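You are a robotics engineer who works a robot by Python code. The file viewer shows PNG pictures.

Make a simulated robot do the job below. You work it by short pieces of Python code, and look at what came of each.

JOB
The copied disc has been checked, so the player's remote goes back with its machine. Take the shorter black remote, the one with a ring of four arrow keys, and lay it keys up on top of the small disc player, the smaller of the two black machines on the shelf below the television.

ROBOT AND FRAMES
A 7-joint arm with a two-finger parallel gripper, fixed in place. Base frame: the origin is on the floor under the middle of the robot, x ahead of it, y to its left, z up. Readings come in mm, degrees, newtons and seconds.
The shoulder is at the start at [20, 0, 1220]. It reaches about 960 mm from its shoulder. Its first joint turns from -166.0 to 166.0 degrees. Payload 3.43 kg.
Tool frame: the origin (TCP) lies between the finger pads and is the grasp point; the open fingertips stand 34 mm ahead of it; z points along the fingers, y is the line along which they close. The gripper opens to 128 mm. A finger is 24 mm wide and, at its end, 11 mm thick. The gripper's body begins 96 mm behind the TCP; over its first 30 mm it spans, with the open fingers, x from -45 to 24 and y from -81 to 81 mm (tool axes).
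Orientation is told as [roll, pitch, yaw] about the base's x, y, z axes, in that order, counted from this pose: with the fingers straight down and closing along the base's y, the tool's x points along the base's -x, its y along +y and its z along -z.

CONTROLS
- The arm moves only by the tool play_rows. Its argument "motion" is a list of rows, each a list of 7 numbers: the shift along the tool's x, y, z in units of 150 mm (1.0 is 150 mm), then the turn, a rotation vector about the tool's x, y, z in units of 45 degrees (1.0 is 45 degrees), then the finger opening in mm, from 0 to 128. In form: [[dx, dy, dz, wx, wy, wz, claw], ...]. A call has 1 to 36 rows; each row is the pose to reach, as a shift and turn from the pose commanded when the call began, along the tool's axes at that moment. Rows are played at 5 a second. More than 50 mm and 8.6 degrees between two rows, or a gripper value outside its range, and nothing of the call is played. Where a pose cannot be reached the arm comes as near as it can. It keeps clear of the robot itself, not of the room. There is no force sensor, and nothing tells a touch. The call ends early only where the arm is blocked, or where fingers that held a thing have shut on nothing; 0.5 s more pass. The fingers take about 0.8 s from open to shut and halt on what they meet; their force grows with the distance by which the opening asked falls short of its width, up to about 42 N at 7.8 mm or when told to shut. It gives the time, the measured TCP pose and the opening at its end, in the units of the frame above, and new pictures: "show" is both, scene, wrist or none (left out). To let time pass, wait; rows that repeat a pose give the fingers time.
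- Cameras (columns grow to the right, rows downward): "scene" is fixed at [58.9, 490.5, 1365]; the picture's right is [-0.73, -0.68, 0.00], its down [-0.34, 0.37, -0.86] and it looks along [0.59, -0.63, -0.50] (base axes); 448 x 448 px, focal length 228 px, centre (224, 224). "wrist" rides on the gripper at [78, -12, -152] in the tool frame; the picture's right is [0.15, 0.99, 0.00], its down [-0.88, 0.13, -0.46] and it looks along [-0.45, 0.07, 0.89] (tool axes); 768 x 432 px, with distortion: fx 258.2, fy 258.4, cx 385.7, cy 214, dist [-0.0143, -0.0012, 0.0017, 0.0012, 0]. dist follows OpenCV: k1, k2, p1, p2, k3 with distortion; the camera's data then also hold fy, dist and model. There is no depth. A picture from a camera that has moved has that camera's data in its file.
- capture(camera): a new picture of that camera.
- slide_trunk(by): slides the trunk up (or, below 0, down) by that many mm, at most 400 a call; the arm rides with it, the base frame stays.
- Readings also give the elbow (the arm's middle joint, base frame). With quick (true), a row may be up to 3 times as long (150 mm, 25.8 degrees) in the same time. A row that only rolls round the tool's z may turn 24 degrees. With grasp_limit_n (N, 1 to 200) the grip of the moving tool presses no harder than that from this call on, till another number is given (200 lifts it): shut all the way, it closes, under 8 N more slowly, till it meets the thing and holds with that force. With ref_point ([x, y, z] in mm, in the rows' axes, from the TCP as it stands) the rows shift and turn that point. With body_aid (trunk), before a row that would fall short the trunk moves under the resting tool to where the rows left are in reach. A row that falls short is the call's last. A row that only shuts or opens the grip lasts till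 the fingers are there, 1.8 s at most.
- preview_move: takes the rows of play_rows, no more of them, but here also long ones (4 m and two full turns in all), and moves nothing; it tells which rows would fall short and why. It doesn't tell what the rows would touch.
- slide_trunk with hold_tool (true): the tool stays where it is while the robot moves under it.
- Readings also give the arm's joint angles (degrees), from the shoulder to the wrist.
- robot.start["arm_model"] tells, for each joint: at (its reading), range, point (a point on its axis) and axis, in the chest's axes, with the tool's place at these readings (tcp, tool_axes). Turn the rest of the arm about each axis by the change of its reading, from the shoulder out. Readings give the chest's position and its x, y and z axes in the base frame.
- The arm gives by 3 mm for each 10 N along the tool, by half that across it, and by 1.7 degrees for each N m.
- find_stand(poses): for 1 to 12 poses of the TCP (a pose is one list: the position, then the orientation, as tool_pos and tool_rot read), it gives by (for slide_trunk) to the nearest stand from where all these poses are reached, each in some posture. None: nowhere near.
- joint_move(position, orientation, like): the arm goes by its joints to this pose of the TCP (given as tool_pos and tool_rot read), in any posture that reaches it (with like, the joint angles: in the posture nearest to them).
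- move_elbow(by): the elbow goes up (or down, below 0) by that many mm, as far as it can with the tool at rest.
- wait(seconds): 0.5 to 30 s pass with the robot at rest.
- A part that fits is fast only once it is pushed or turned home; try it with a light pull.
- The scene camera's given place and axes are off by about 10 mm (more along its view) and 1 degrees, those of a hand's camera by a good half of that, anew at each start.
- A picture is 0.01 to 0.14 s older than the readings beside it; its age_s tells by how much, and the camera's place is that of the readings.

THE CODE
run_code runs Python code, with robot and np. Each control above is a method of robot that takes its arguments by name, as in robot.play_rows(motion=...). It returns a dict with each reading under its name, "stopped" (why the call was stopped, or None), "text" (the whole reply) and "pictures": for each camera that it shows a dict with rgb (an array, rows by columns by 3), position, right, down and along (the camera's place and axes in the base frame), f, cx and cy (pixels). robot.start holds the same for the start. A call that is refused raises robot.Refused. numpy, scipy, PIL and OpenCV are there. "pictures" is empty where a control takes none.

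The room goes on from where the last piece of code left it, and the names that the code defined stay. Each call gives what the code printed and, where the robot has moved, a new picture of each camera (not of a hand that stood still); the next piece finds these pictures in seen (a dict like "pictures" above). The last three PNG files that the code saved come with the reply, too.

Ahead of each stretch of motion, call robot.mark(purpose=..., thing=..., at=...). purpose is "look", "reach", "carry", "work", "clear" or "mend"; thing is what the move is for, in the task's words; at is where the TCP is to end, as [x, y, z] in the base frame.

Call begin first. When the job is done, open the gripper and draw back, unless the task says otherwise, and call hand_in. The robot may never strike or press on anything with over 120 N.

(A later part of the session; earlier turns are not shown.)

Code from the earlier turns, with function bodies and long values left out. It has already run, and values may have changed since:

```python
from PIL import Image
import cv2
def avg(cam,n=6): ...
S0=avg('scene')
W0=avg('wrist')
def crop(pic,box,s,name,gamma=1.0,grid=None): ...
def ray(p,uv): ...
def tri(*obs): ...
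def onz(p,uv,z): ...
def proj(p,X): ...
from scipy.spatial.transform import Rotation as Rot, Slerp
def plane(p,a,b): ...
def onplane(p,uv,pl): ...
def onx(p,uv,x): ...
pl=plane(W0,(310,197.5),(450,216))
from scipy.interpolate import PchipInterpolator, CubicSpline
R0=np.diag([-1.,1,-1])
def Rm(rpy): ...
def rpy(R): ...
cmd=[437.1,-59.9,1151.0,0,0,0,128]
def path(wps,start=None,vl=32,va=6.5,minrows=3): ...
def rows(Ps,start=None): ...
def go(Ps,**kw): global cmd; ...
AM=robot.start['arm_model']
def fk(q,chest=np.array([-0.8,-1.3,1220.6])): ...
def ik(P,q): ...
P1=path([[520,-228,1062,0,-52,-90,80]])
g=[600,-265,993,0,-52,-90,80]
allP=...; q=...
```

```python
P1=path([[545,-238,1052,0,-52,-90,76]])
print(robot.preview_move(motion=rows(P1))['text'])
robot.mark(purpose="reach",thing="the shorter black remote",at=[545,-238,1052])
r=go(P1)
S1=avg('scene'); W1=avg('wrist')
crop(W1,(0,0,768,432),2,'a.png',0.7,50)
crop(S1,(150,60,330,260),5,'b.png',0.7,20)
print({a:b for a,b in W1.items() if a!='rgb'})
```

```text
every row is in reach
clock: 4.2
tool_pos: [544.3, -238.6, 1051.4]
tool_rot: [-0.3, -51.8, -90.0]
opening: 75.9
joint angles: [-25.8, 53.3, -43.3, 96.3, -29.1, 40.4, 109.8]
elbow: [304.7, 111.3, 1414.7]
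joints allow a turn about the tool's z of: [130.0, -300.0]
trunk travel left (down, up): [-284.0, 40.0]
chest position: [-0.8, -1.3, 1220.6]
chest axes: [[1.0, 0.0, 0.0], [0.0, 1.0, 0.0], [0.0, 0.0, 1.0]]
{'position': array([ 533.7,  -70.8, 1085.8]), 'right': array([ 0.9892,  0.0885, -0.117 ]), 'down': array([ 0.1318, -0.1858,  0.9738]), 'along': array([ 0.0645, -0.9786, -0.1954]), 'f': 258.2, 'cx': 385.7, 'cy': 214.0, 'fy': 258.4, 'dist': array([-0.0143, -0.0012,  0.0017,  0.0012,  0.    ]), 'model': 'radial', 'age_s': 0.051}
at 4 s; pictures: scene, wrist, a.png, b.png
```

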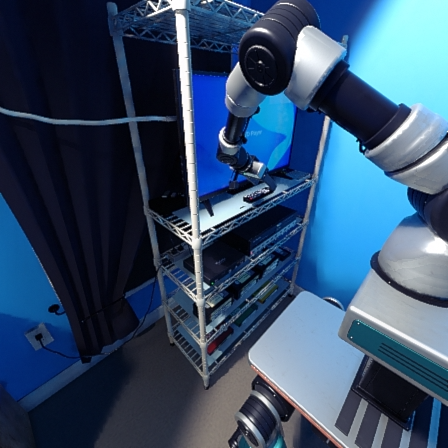

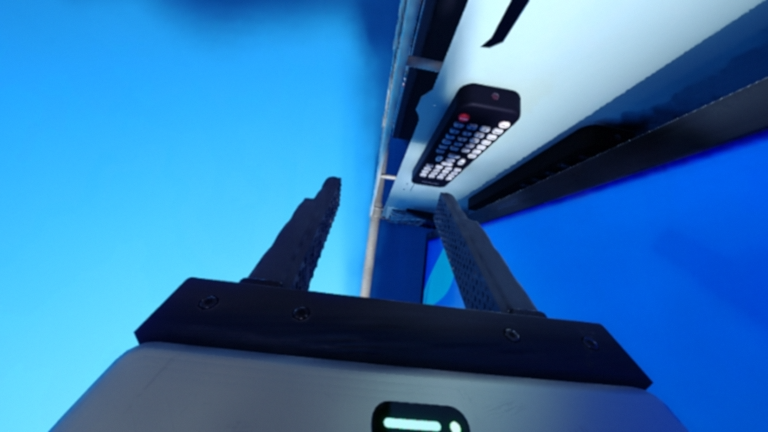

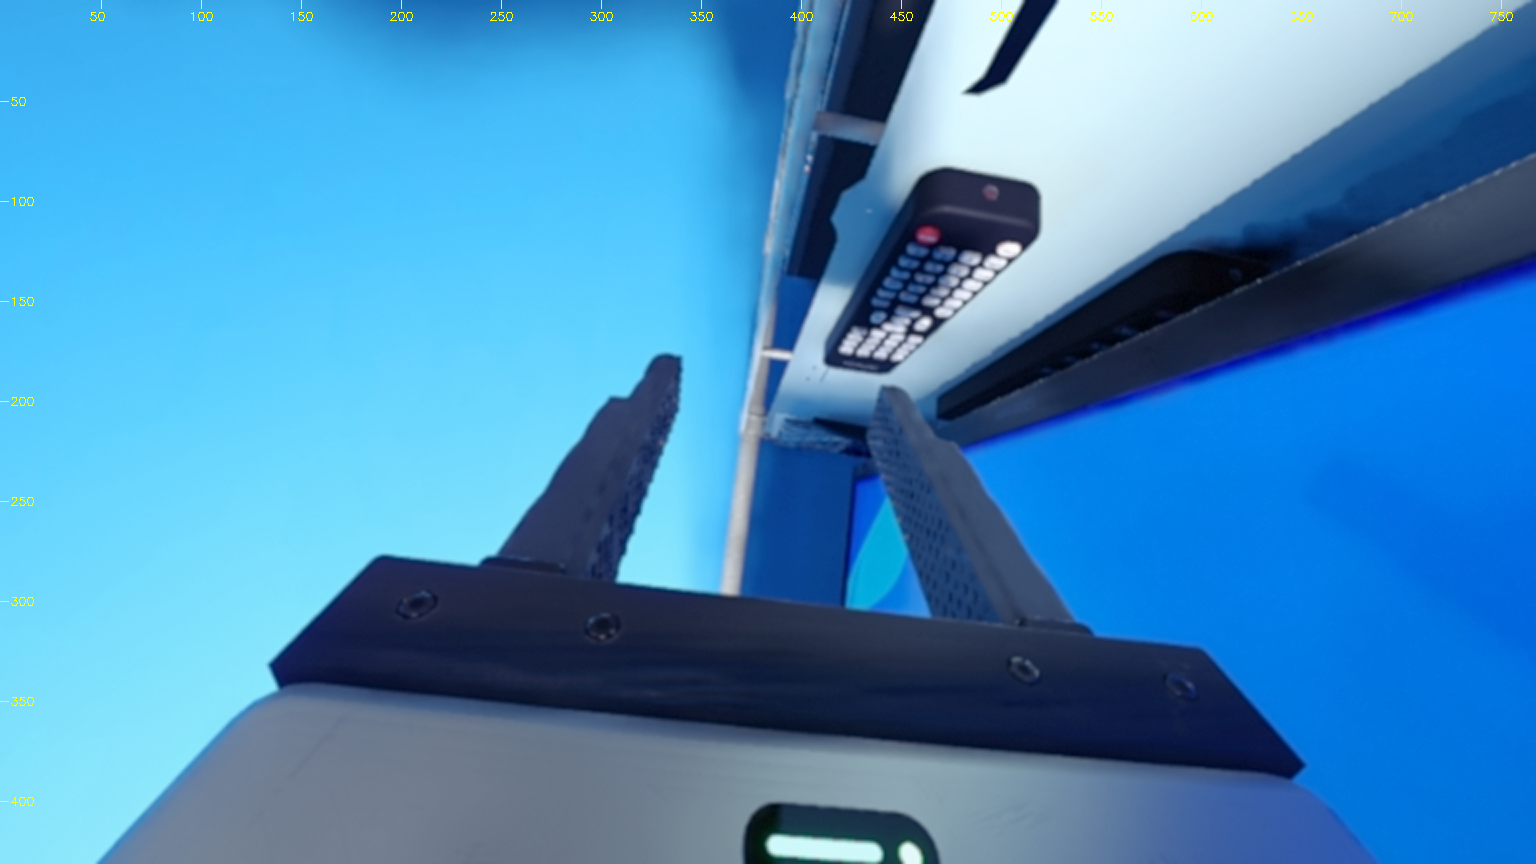

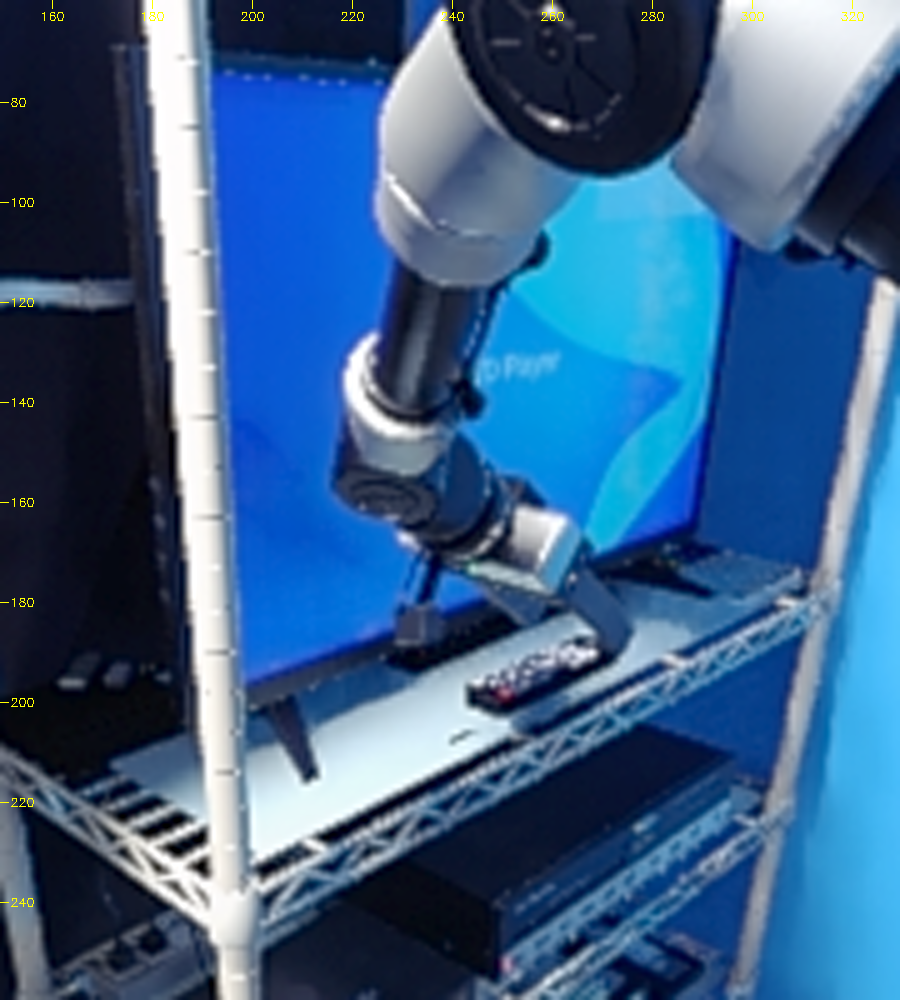

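```python
crop(W1,(395,35,535,200),7,'a.png',0.7,10)
def ortho(p,z,xr,yr,s=4,gamma=0.7):
    xs=np.arange(xr[1],xr[0],-1/s); ys=np.arange(yr[1],yr[0],-1/s)
    X,Y=np.meshgrid(xs,ys,indexing='ij')
    uv=proj(p,np.stack([X.ravel(),Y.ravel(),np.full(X.size,z)],1)).reshape(*X.shape,2).astype(np.float32)
    im=cv2.remap(p['rgb'],uv[...,0],uv[...,1],cv2.INTER_CUBIC)
    im=(255*(im/255.)**gamma).astype(np.uint8)
    for y in range(int(np.ceil(yr[0]/20))*20,yr[1],20):
        u=int((yr[1]-y)*s);cv2.line(im,(u,0),(u,10),(255,0,0),1);cv2.putText(im,str(y),(u-18,22),0,0.4,(255,0,0),1)
    for x in range(int(np.ceil(xr[0]/20))*20,xr[1],20):
        v=int((xr[1]-x)*s);cv2.line(im,(0,v),(10,v),(255,0,0),1);cv2.putText(im,str(x),(12,v+4),0,0.4,(255,0,0),1)
    return im
Image.fromarray(np.vstack([ortho(p,978,(555,645),(-420,-190)) for p in (W1,W0,S0)])).save('b.png')
crop(W1,(420,60,768,260),4,'c.png',0.5,20)
```

```text
at 4 s; pictures: a.png, b.png, c.png
```

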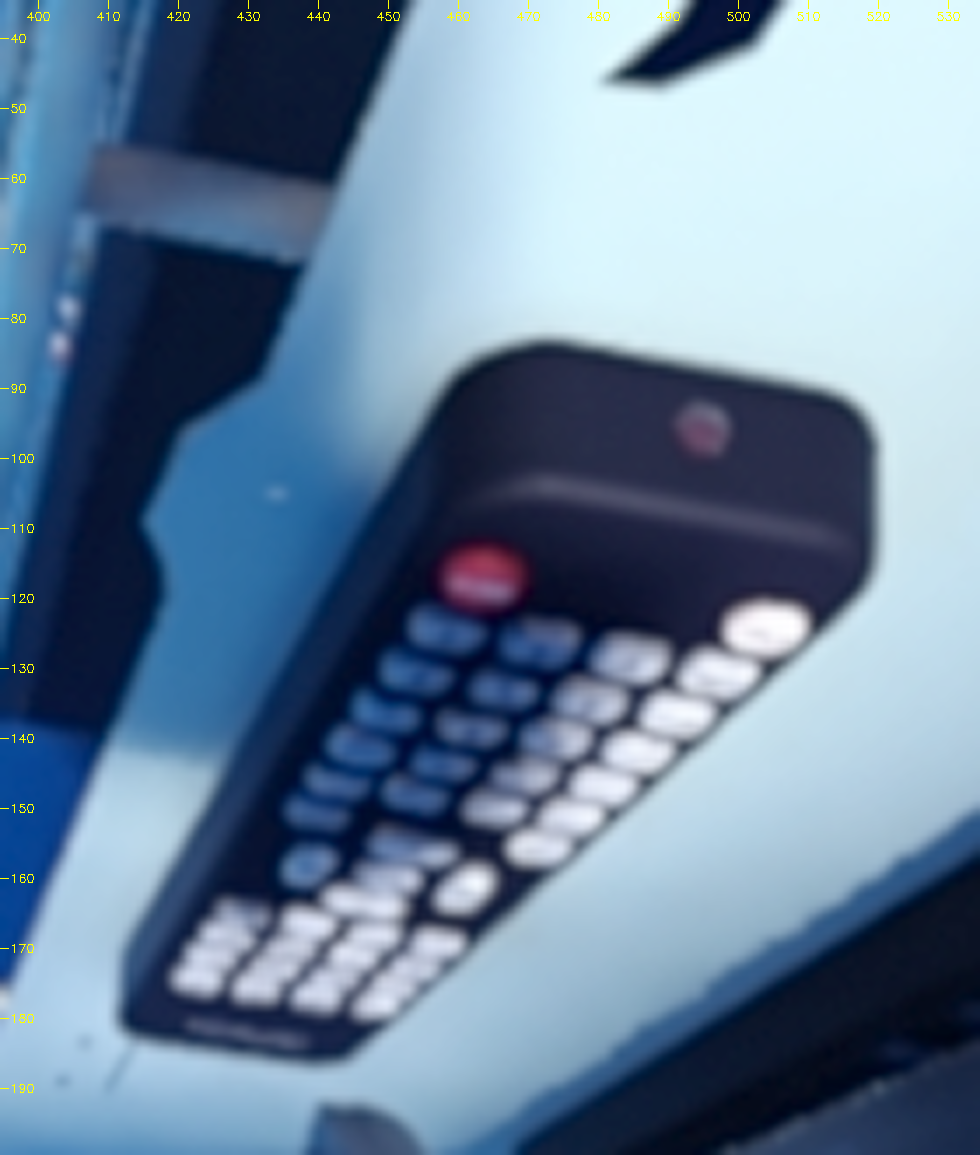

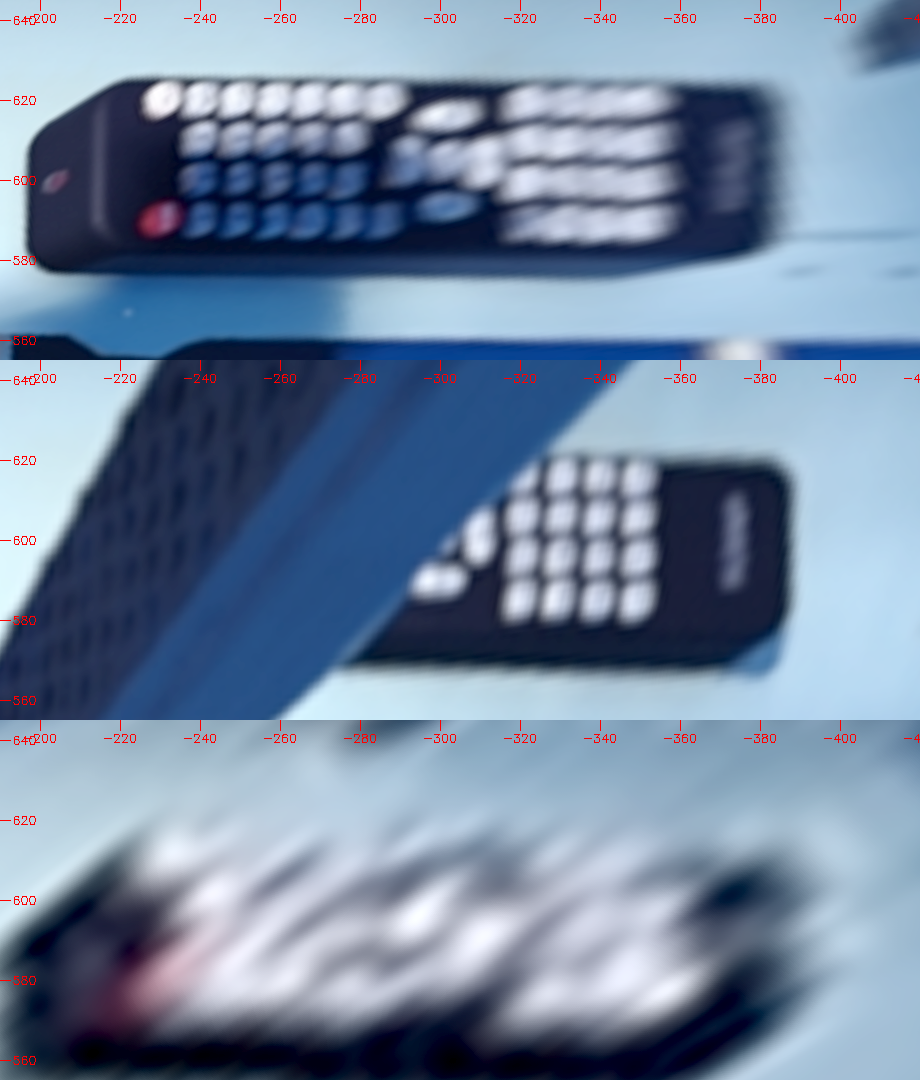

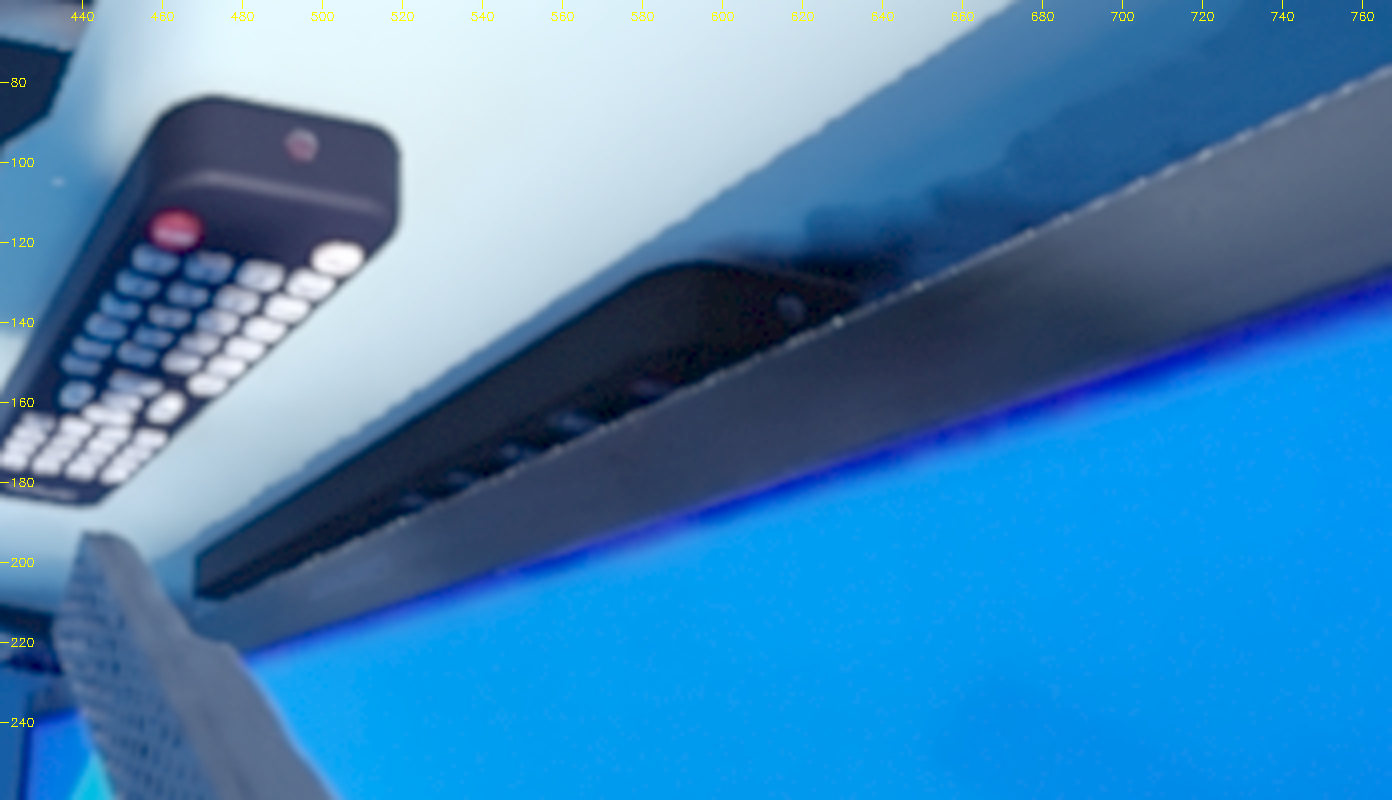

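```python
from scipy.optimize import least_squares
def adj(p,d):
    B=np.stack([p['right'],p['down'],p['along']],1)
    B2=B@Rot.from_rotvec(np.radians(d[3:])).as_matrix()
    q=dict(p);q['position']=p['position']+B@d[:3];q['right'],q['down'],q['along']=B2.T;return q
cams={'S':S0,'W0':W0,'W1':W1}
obs={'marktip':{'W0':(291.5,229),'W1':(481,46),'S':(244.5,205.6)},
'm1':{'W0':(119,207),'W1':(406.5,183.4)},'m2':{'W0':(98.5,204.3),'W1':(403.3,189)},
'm3':{'W0':(312,232),'S':(239.3,208.3)},
'k1':{'W0':(175.7,223.7),'W1':(422.7,174.7)},'k2':{'W0':(179.7,241.5),'W1':(448.3,178.3)},
'k3':{'W0':(210.5,231.3),'W1':(438.5,158.3)},'rlogo':{'W0':(161,230.7),'W1':(429.7,182)},
'red':{'W1':(463.5,117.5),'S':(249.8,198.3)},
'foot':{'S':(211.8,215.5),'W0':(385.5,259.5)},'LED':{'S':(211.8,282.7),'W0':(414,179)},
'logo':{'S':(220,260.5),'W0':(372,196.5)},'FL':{'S':(209,279.5),'W0':(419.5,184)},'FR':{'S':(244,254.5),'W0':(329,174.5)},
'cross':{'S':(284,191.5),'W0':(118,188),'W1':(388,176.5)},
'disp':{'S':(277.3,225),'W0':(203.5,161.3),'W1':(404.3,78.7)}}
T1p=np.array([544.3,-238.6,1051.4]);T1R=Rm([-0.3,-51.8,-90])
known=[('W1',T1p+T1R@[10,-38,34],(339.5,177.5),2),('W1',T1p+T1R@[10,38,34],(440,192.5),2),
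       ('S',np.array([437.1,9.7,1117]),(243,190.3),1),('S',np.array([437.1,-129.5,1117]),(271.5,178.3),1)]
samez=[['marktip','m1','m2','m3','foot'],['k1','k2','k3','red'],['logo','FL','FR']]
def BA():
    names=list(obs)
    x0=np.r_[np.zeros(12),np.concatenate([tri(*[(cams[c],u) for c,u in obs[n].items()])[0] for n in names])]
    def mk(x): return {k:adj(v,x[:6] if k[0]=='S' else x[6:12]) for k,v in cams.items()}
    def res(x):
        C=mk(x);X=dict(zip(names,x[12:].reshape(-1,3)))
        r=[x[:12]/np.array([7,7,12,.7,.7,.7,4,4,6,.4,.4,.4])]
        for n in names:
            for c,u in obs[n].items(): r.append((proj(C[c],X[n])[0]-u)/0.7)
        for c,Y,u,s in known: r.append((proj(C[c],Y)[0]-u)/s)
        for gp in samez:
            z=np.array([X[n][2] for n in gp]); r.append((z-z.mean())/1.0)
        return np.concatenate(r)
    s=least_squares(res,x0,loss='soft_l1',x_scale=1.0)
    cov=np.linalg.inv(s.jac.T@s.jac);sd=np.sqrt(np.diag(cov))
    print('cost',s.cost,s.x[:12].round(2))
    for i,n in enumerate(names): print(n,s.x[12+3*i:15+3*i].round(1),sd[12+3*i:15+3*i].round(1))
    return mk(s.x),s.x
C,xs=BA()
for c,Y,u,s in known: print(proj(cams[c],Y),proj(C[c],Y),u)
for CC in (cams,C):
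    pl=plane(CC['W0'],(90,281.5),(142,287.5))
    print('screen bottom',onplane(CC['W1'],(484,221.5),pl),onplane(CC['W1'],(766,127),pl))
    pl=plane(CC['W0'],(90,270.7),(150,276))
    print('bezel bottom',onplane(CC['W1'],(500,197.5),pl),onplane(CC['W1'],(766,77),pl))
    print('TV corner',tri((CC['W1'],(426,238)),(CC['S'],(288.5,164.5))))
```

```text
cost 10.38165832787753 [-0.22  4.67  9.82  0.1  -0.05 -0.61 -1.32 -2.09 -1.95  0.21 -0.29 -0.15]
marktip [ 583.3 -193.4  950.5] [1.8 2.4 3.2]
m1 [ 583.  -461.5  950.6] [2.  5.2 3. ]
m2 [ 582.7 -493.   950.7] [2.1 5.6 3. ]
m3 [ 584.  -161.1  950.6] [2.1 2.4 3.1]
k1 [ 588.  -361.2  970.4] [1.8 3.8 2.4]
k2 [ 620.  -361.8  970.3] [2.2 3.9 2.4]
k3 [ 593.  -310.1  970.5] [1.8 3.3 2.4]
rlogo [ 603.7 -387.4  969.4] [2.1 4.2 2.6]
red [ 590.3 -236.   970.4] [1.9 3.1 2.6]
foot [619.3 -37.4 950.8] [2.6 2.5 3.1]
LED [558.4  24.4 689.8] [4.1 3.2 9. ]
logo [609.9 -74.1 715.2] [4.  3.2 7.9]
FL [560.6  36.2 715. ] [3.8 3.2 7.9]
FR [ 567.6 -182.4  715.1] [3.6 3.6 7.9]
cross [ 552.4 -458.3  945.3] [2.  5.1 3.2]
disp [ 556.1 -436.2  778. ] [1.9 7.3 8.2]
[[337.3484946  174.05153979]] [[341.0062641  178.07122598]] (339.5, 177.5)
[[435.57259033 187.7496106 ]] [[438.1798565  191.75383687]] (440, 192.5)
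[[242.14823986 191.89432483]] [[243.04787952 190.33344427]] (243, 190.3)
[[269.23094214 179.98636062]] [[270.572644   178.81996476]] (271.5, 178.3)
screen bottom [ 677.3 -377.4 1017.4] [ 674.  -141.9 1019.9]
bezel bottom [ 661.4 -310.2 1005.8] [ 636.8 -121.1 1023.1]
TV corner (array([ 687.7, -731.4, 1000.6]), [2.7, 2.7])
screen bottom [ 685.7 -401.3 1008.7] [ 675.3 -142.1 1015.9]
bezel bottom [ 670.4 -331.7  995.3] [ 637.  -120.4 1019.6]
TV corner (array([ 677.9, -700.7, 1003.7]), [1.2, 1.2])
at 4 s; pictures: none, as the robot has not moved
```

```python
def edge_v(p,u,v0,v1,ch=2,sign=1):
    col=p['rgb'][v0:v1,u-1:u+2,ch].astype(float).mean(1); gr=sign*np.gradient(col); i=gr.argmax()
    a=gr[max(i-2,0):i+3].clip(0); return v0+max(i-2,0)+(a*np.arange(len(a))).sum()/a.sum()
u0=np.arange(4,136,6); v0=[edge_v(W0,u,int(262+u*.13),int(282+u*.13)) for u in u0]; f0=np.polyfit(u0,v0,1)
u1=np.arange(495,760,10); v1=[edge_v(W1,u,int(221.5-(u-484)*.335-8),int(221.5-(u-484)*.335+10)) for u in u1]; f1=np.polyfit(u1,v1,1)
print(f0,np.std(v0-np.polyval(f0,u0)),f1,np.std(v1-np.polyval(f1,u1)))
for CC in (cams,C):
    pl=plane(CC['W0'],(5,np.polyval(f0,5)),(135,np.polyval(f0,135)))
    print('screen bottom',[onplane(CC['W1'],(u,np.polyval(f1,u)),pl) for u in (450,495,600,760)])
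    pl=plane(CC['W0'],(90,176),(250,198))
    print('rail top',onplane(CC['W1'],(381,172),pl),onplane(CC['W1'],(404,60),pl))
    for tx in (24,20):
        pl=(T1p+T1R@[tx,0,0],T1R[:,0])
        print('body',tx,[(T1R.T@(onplane(CC['W1'],u,pl)-T1p)).round(1) for u in [(135,332),(652,383),(190,278),(601,324),(140,345),(648,392),(50,430),(688,430)]])
for z in (969,):
    Image.fromarray(np.vstack([ortho(C[k],z,(555,645),(-430,-200)) for k in ('W1','W0','S')])).save('b.png')
Image.fromarray(np.vstack([ortho(C[k],951,(525,730),(-520,-120),s=3) for k in ('W1','W0')])).save('c.png')
crop(S0,(225,40,320,200),7,'a.png',0.7,10)
```

```text
[  0.13231736 269.78316823] 0.17260679776074744 [ -0.32912449 381.71525632] 0.3615857993566516
screen bottom [array([ 676.2, -501.9, 1018.8]), array([ 680.1, -355.2, 1017.4]), array([ 683.5, -221.7, 1016.1]), array([ 685.2, -149.4, 1015.7])]
rail top [ 544.1 -464.4  940.1] [ 543.5 -223.3  946. ]
body 24 [array([  24. ,  -56.1, -117.4]), array([  24. ,   60. , -118.3]), array([  24. ,  -55.6, -100.7]), array([  24.1,   60.2, -101.4]), array([  24. ,  -52.9, -120. ]), array([  24.1,   56.8, -120.5]), array([  24. ,  -54.9, -134.7]), array([  24. ,   58.8, -127.8])]
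body 20 [array([  20. ,  -59.5, -114.7]), array([  19.9,   65.4, -115.6]), array([ 20. , -59. , -96.8]), array([ 20. ,  65.6, -97.4]), array([  20.1,  -56.1, -117.5]), array([  20. ,   61.9, -117.9]), array([  20. ,  -58.2, -133.3]), array([  20. ,   64.1, -125.8])]
screen bottom [array([ 687.5, -547.7, 1008. ]), array([ 687.5, -374.7, 1009.3]), array([ 687.4, -226.6, 1010.5]), array([ 687.1, -150. , 1011.4])]
rail top [ 539.5 -441.2  945.1] [ 540.4 -218.1  946.5]
body 24 [array([  24. ,  -60.3, -116.6]), array([  24. ,   61.6, -116.7]), array([ 24. , -59.9, -99. ]), array([ 24. ,  61.7, -98.9]), array([  24. ,  -57. , -119.3]), array([  24. ,   58.2, -119. ]), array([  24. ,  -58.8, -134.7]), array([  24. ,   60.4, -126.7])]
body 20 [array([  20. ,  -63.7, -113.9]), array([  20.1,   67. , -114. ]), array([ 20. , -63.3, -95.1]), array([ 20. ,  67.1, -95. ]), array([  20. ,  -60.1, -116.8]), array([  20. ,   63.4, -116.4]), array([  20. ,  -62.1, -133.3]), array([  20. ,   65.7, -124.7])]
at 4 s; pictures: b.png, c.png, a.png
```

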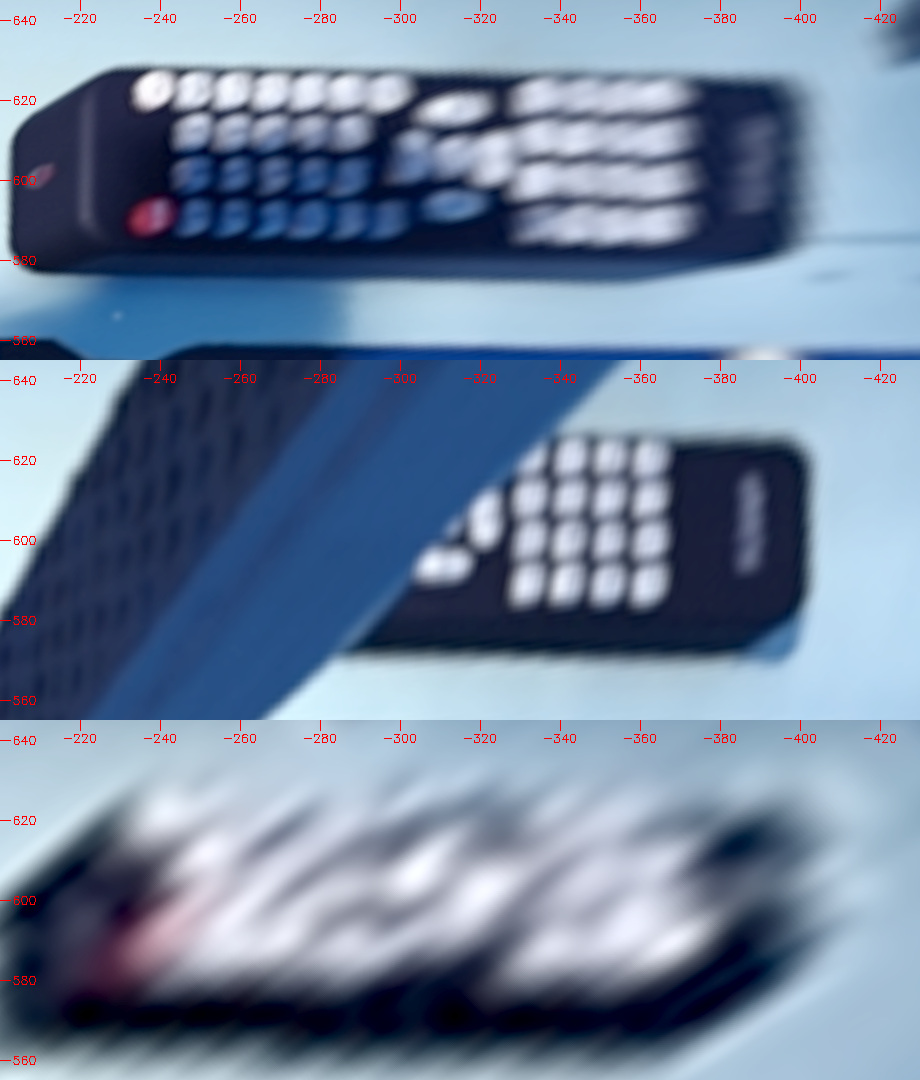

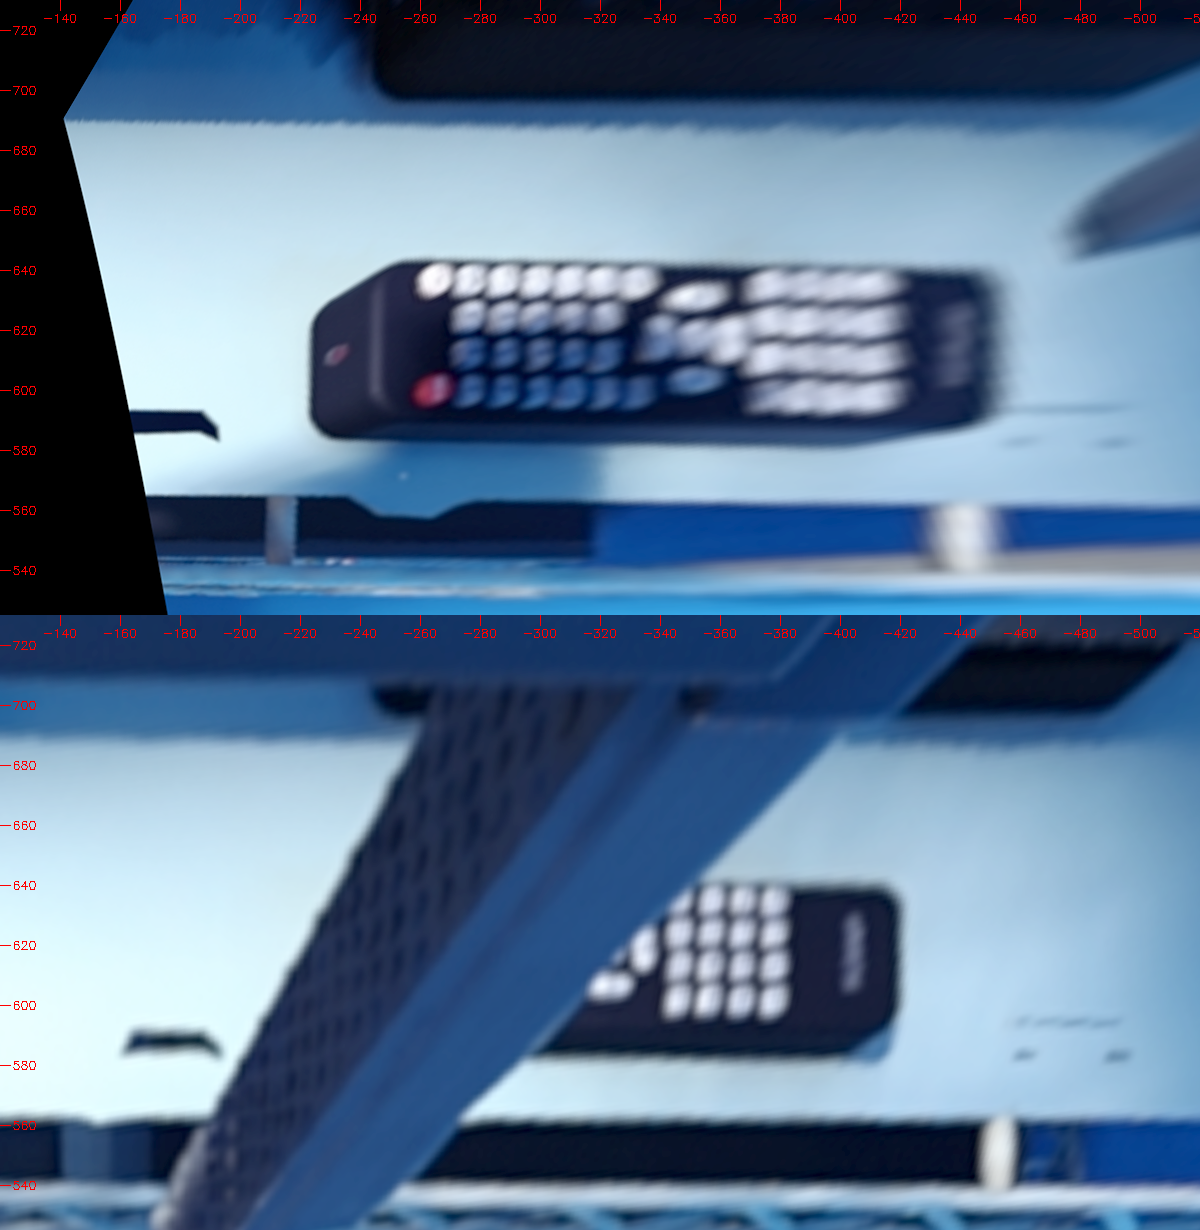

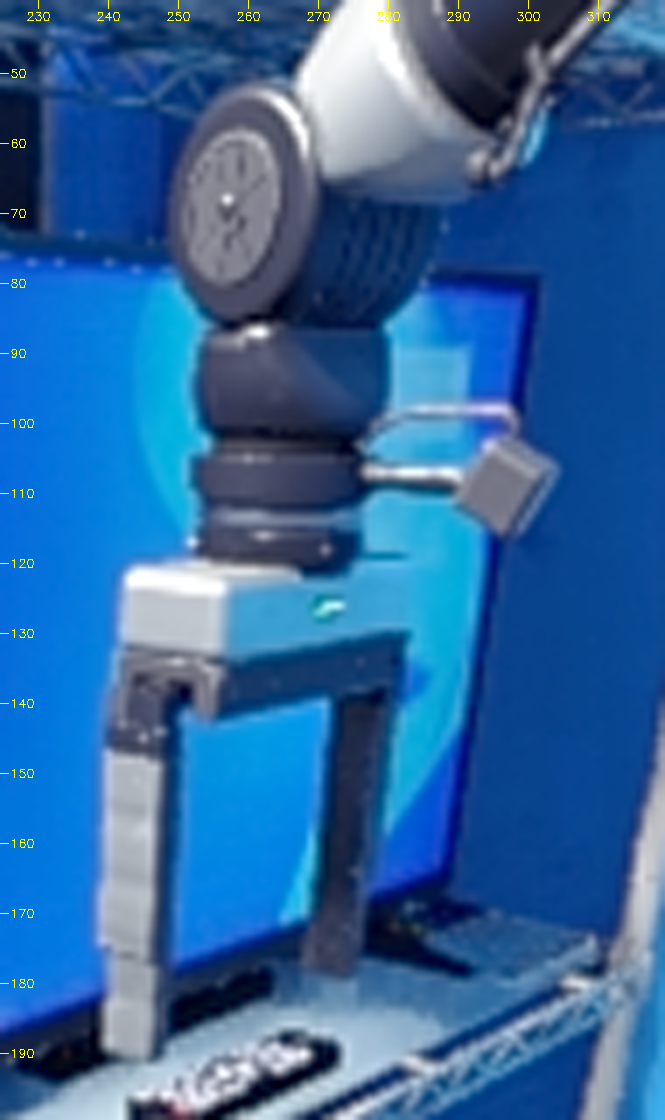

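```python
P2=path([[602,-277,1014,0,-52,-90.5,72]],vl=22)
robot.mark(purpose="reach",thing="the shorter black remote",at=[602,-277,1014])
r2=go(P2)
S2=avg('scene'); W2=avg('wrist')
crop(W2,(300,70,490,250),6,'a.png',0.7,10)
crop(S2,(200,130,310,230),9,'b.png',0.7,10)
```

```text
clock: 5.8
tool_pos: [600.7, -277.2, 1015.1]
tool_rot: [0.0, -52.2, -90.3]
opening: 73.0
joint angles: [-15.6, 62.9, -38.5, 79.8, -27.4, 43.5, 107.1]
elbow: [348.5, 67.9, 1358.9]
joints allow a turn about the tool's z of: [120.0, -300.0]
trunk travel left (down, up): [-284.0, 40.0]
chest position: [-0.8, -1.2, 1220.8]
chest axes: [[1.0, 0.0, -0.0001], [0.0, 1.0, -0.0001], [0.0001, 0.0001, 1.0]]
at 6 s; pictures: scene, wrist, a.png, b.png
```

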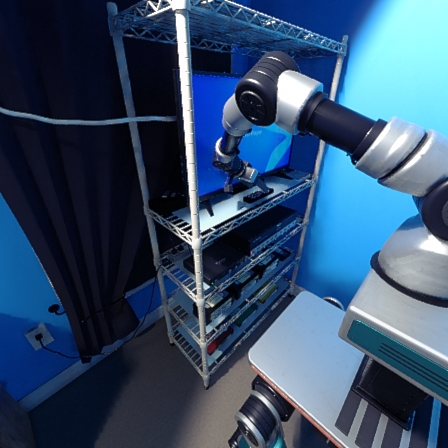

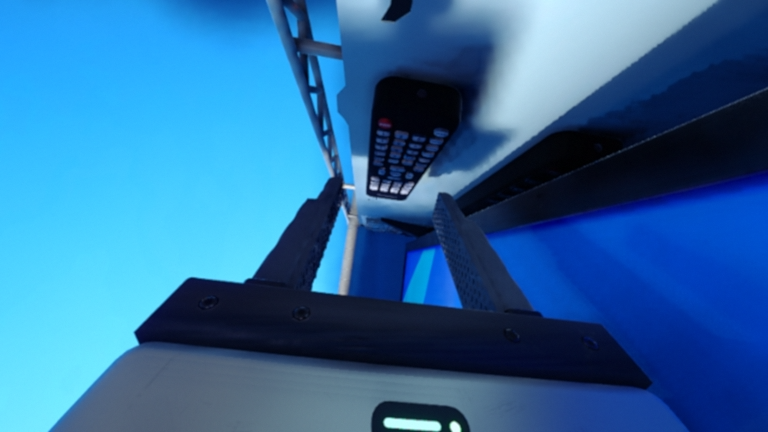

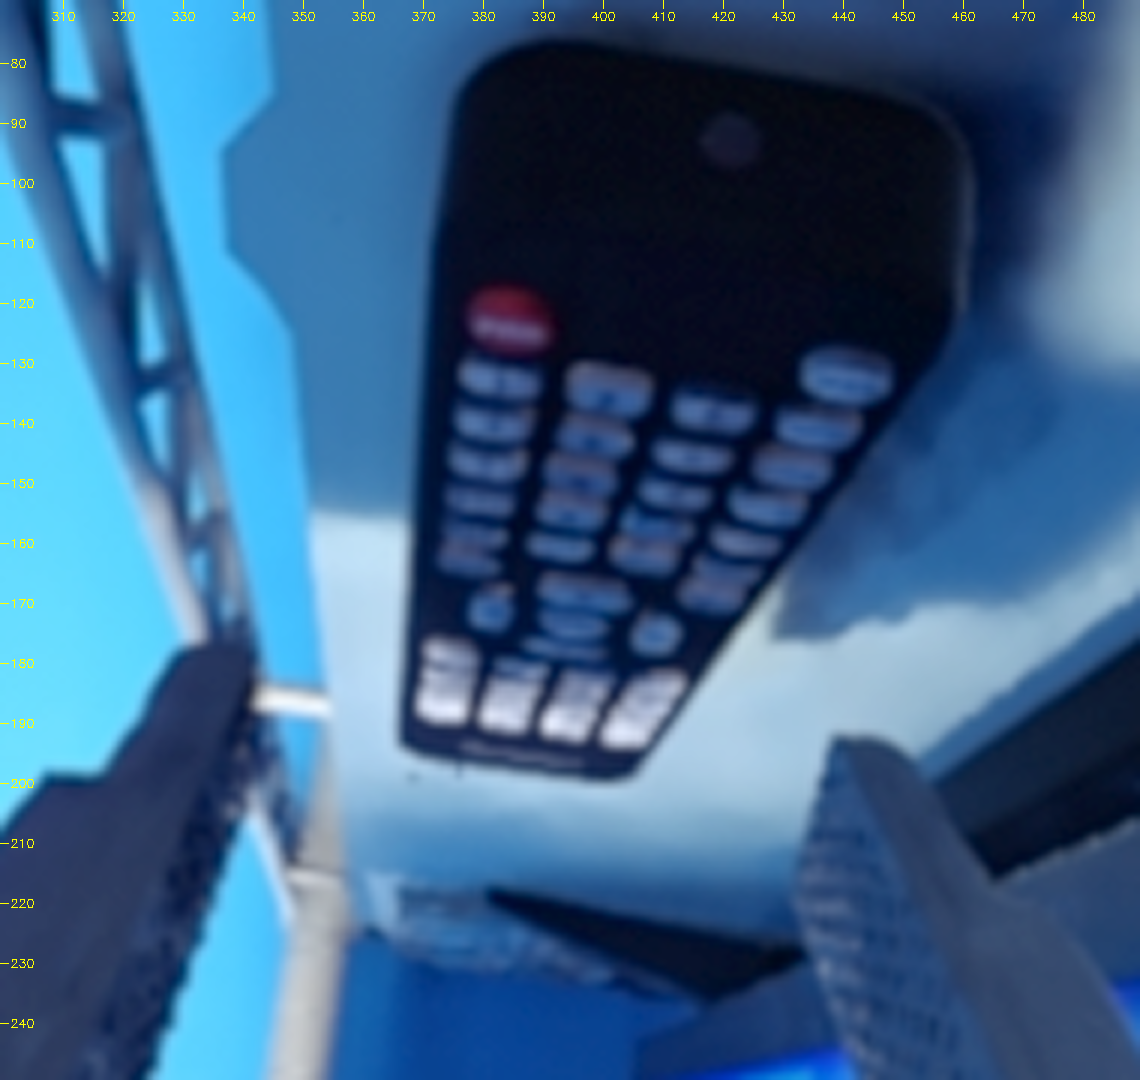

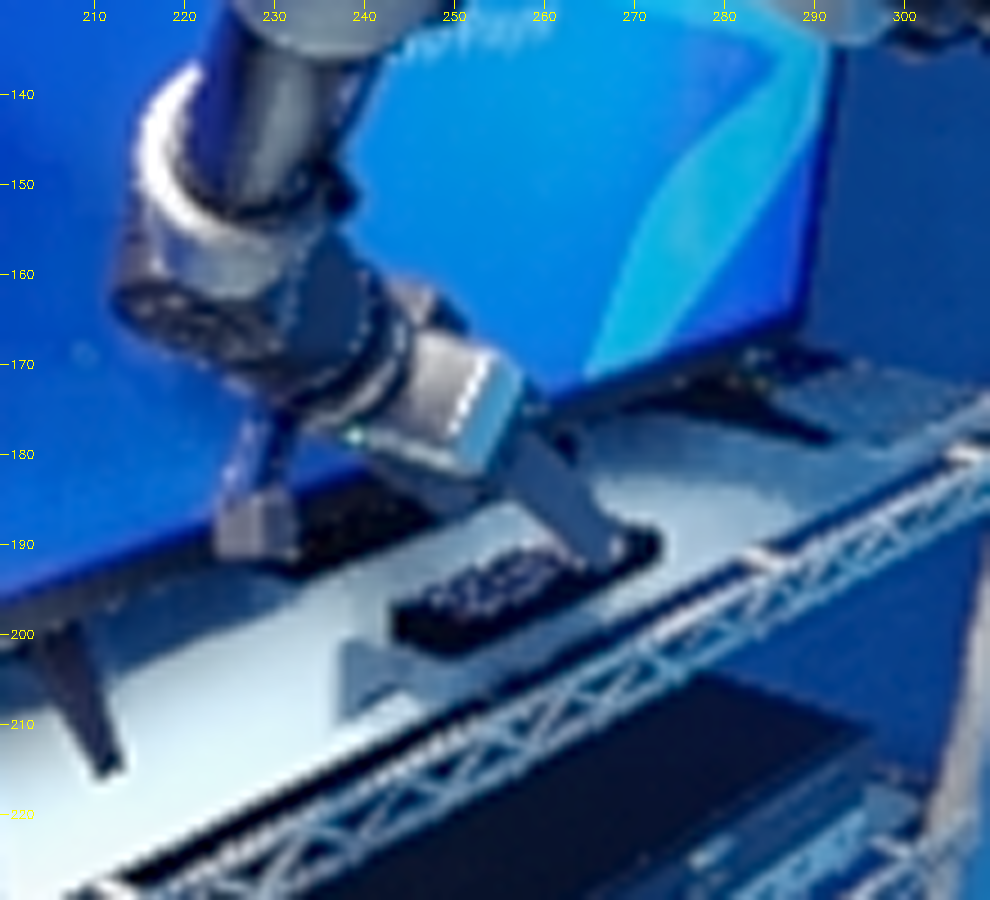

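```python
cams['W2']=W2
obs['marktip']['W2']=(381.3,19.5)
obs['m1']['W2']=(368.2,199)
obs['k1']['W2']=(373,188.3); obs['k2']['W2']=(404,192.3); obs['k3']['W2']=(381.2,171.7)
obs['rlogo']['W2']=(386.3,195.5); obs['red']['W2']=(384.4,123.3)
obs['ir']={'W1':(494.8,96),'W2':(421,92.8)}
obs['eject']={'W1':(504,124.3),'W2':(440.4,132.2)}
obs['k4']={'W1':(461,161.4),'W2':(408.8,175.2)}
obs['tab1']={'W1':(432,88.7),'W2':(345,85.3)}
obs['tab2']={'W1':(420.5,96),'W2':(336,94.5)}
obs['tab3']={'W1':(414.8,109),'W2':(337.3,111.3)}
samez=[['marktip','m1','m2','m3','foot','tab1','tab2','tab3'],['k1','k2','k3','red','eject','k4'],['logo','FL','FR']]
C,xs=BA()
zs=np.mean([xs[12+3*list(obs).index(n)+2] for n in samez[0]]); zk=np.mean([xs[12+3*list(obs).index(n)+2] for n in samez[1]])
print(zs,zk)
for n in ['red','eject','ir','tab1','tab2','tab3','marktip']: print(n,tri((W1,obs[n]['W1']),(W2,obs[n]['W2'])))
Image.fromarray(np.vstack([ortho(C[k],zk-1,(555,645),(-430,-200),gamma=.5) for k in ('W2','W1','W0')])).save('b.png')
crop(W2,(360,0,430,40),12,'a.png',0.7,10)
```

```text
cost 20.768346863210432 [ 1.4   3.63 12.06 -0.03 -0.12 -0.97 -2.51 -0.79 -1.96  0.6   0.11 -0.5 ]
marktip [ 581.9 -191.3  951.6] [1.2 1.7 1.6]
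m1 [ 583.2 -456.6  951.6] [1.7 2.7 1.7]
m2 [ 583.6 -488.5  950.8] [1.9 3.1 1.7]
m3 [ 582.6 -158.9  950.9] [1.8 1.9 1.8]
k1 [ 587.9 -357.5  970.9] [1.4 2.1 1.5]
k2 [ 619.6 -357.8  970.4] [1.6 2.3 1.5]
k3 [ 592.6 -306.9  971.1] [1.4 2.  1.4]
rlogo [ 603.7 -383.8  969.2] [1.5 2.4 1.6]
red [ 589.2 -233.5  971.2] [1.3 2.1 1.5]
foot [616.6 -35.5 951.1] [1.9 2.3 1.8]
LED [553.3  26.  693.2] [3.4 2.9 8.1]
logo [605.3 -71.5 718.2] [3.5 2.8 6.8]
FL [555.7  37.7 718. ] [3.1 2.9 6.8]
FR [ 564.2 -179.4  718.1] [3.4 3.  6.8]
cross [ 553.5 -455.1  945. ] [1.9 3.6 2.8]
disp [ 556.1 -433.4  777.8] [1.8 5.9 6.1]
ir [ 604.7 -217.9  961.1] [1.4 2.5 2. ]
eject [ 620.  -233.3  971.1] [1.5 2.4 1.6]
k4 [ 615.4 -305.8  971. ] [1.5 3.1 1.6]
tab1 [ 564.5 -235.2  950.9] [1.2 1.9 1.6]
tab2 [ 558.2 -245.6  950.5] [1.2 2.1 1.6]
tab3 [ 557.3 -263.2  950.5] [1.2 2.3 1.7]
951.0059996579643 970.9538736389153
red (array([ 592.4, -235.8,  973.5]), [0.7, 0.7])
eject (array([ 623.1, -235.7,  973.6]), [0.7, 0.7])
ir (array([ 607.9, -220.2,  963.6]), [0.9, 0.9])
tab1 (array([ 567.9, -238. ,  952.6]), [0.5, 0.5])
tab2 (array([ 561.6, -249.4,  951.6]), [0.6, 0.6])
tab3 (array([ 560.6, -267.5,  951.6]), [0.6, 0.6])
marktip (array([ 585.2, -193. ,  954.5]), [0.6, 0.6])
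at 6 s; pictures: b.png, a.png
```

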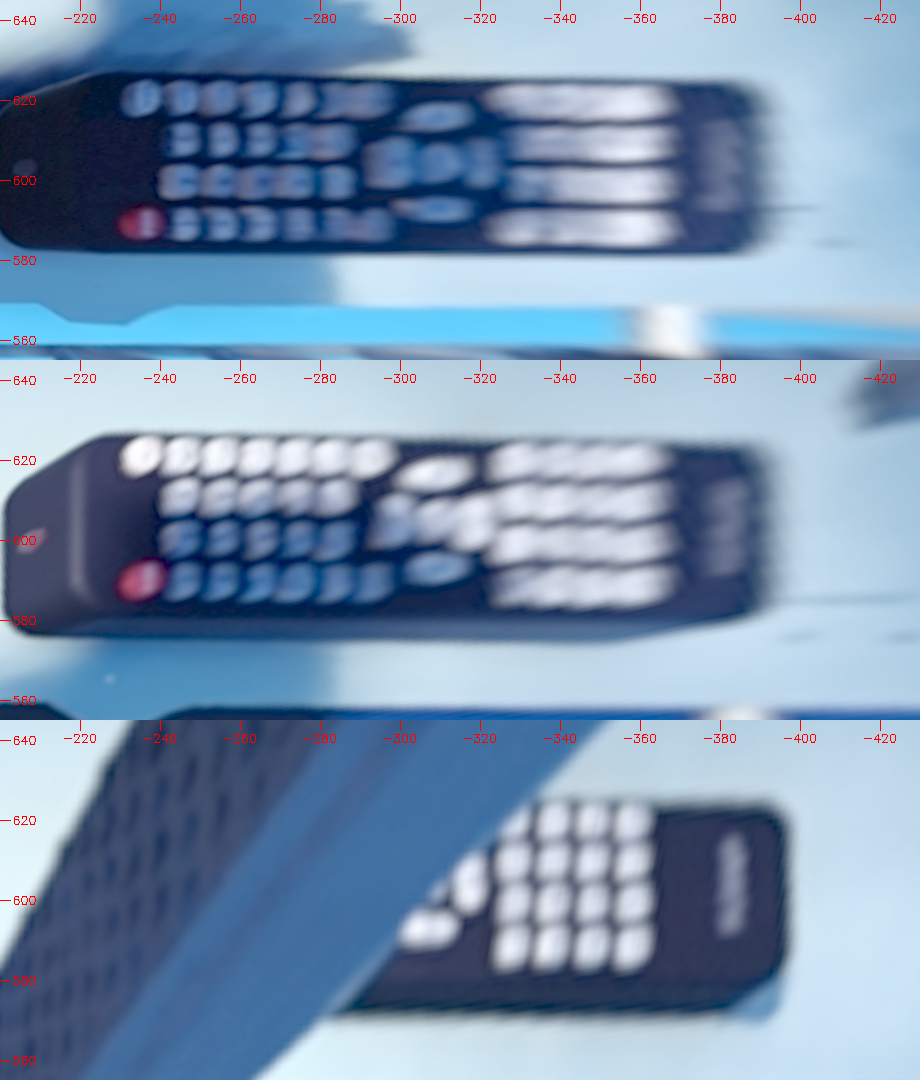

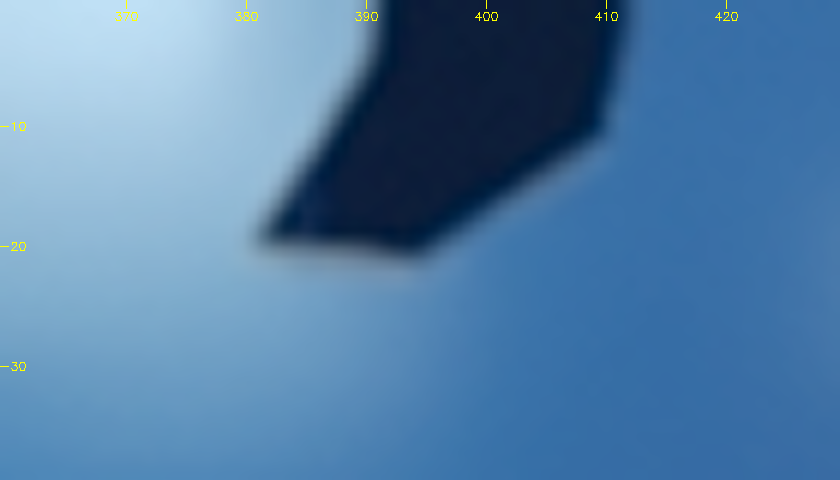

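```python
G=[605,-280,984,0,-52,-90.5,72]
robot.mark(purpose="reach",thing="the shorter black remote",at=G[:3])
r3=go(path([G],vl=14))
W3=avg('wrist',3)
if r3['stopped'] is None and np.linalg.norm(np.array(r3['tool_pos'])-G[:3])<3:
    r4=go(np.array([G[:6]+[0]]),grasp_limit_n=30)
    W4=avg('wrist'); S4=avg('scene')
    crop(W4,(300,100,500,290),5,'a.png',0.6,10)
    crop(S4,(200,130,310,230),9,'b.png',0.7,10)
crop(W3,(300,100,500,290),5,'c.png',0.6,10)
```

```text
clock: 7.2
tool_pos: [603.0, -279.9, 984.7]
tool_rot: [0.1, -52.2, -90.3]
opening: 73.0
joint angles: [-14.9, 66.6, -38.2, 78.2, -26.8, 42.1, 108.7]
elbow: [357.2, 65.5, 1337.5]
joints allow a turn about the tool's z of: [110.0, -300.0]
trunk travel left (down, up): [-284.0, 40.0]
chest position: [-0.8, -1.3, 1220.8]
chest axes: [[1.0, 0.0, 0.0], [0.0, 1.0, 0.0], [0.0, 0.0, 1.0]]
clock: 8.4
tool_pos: [602.8, -279.7, 984.7]
tool_rot: [0.0, -52.2, -90.4]
opening: 46.9
joint angles: [-14.9, 66.5, -38.2, 78.3, -26.8, 42.0, 108.7]
elbow: [357.2, 65.5, 1337.5]
joints allow a turn about the tool's z of: [110.0, -300.0]
trunk travel left (down, up): [-284.0, 40.0]
chest position: [-0.8, -1.3, 1220.8]
chest axes: [[1.0, 0.0, 0.0], [0.0, 1.0, 0.0], [0.0, 0.0, 1.0]]
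at 8 s; pictures: scene, wrist, a.png, b.png, c.png
```

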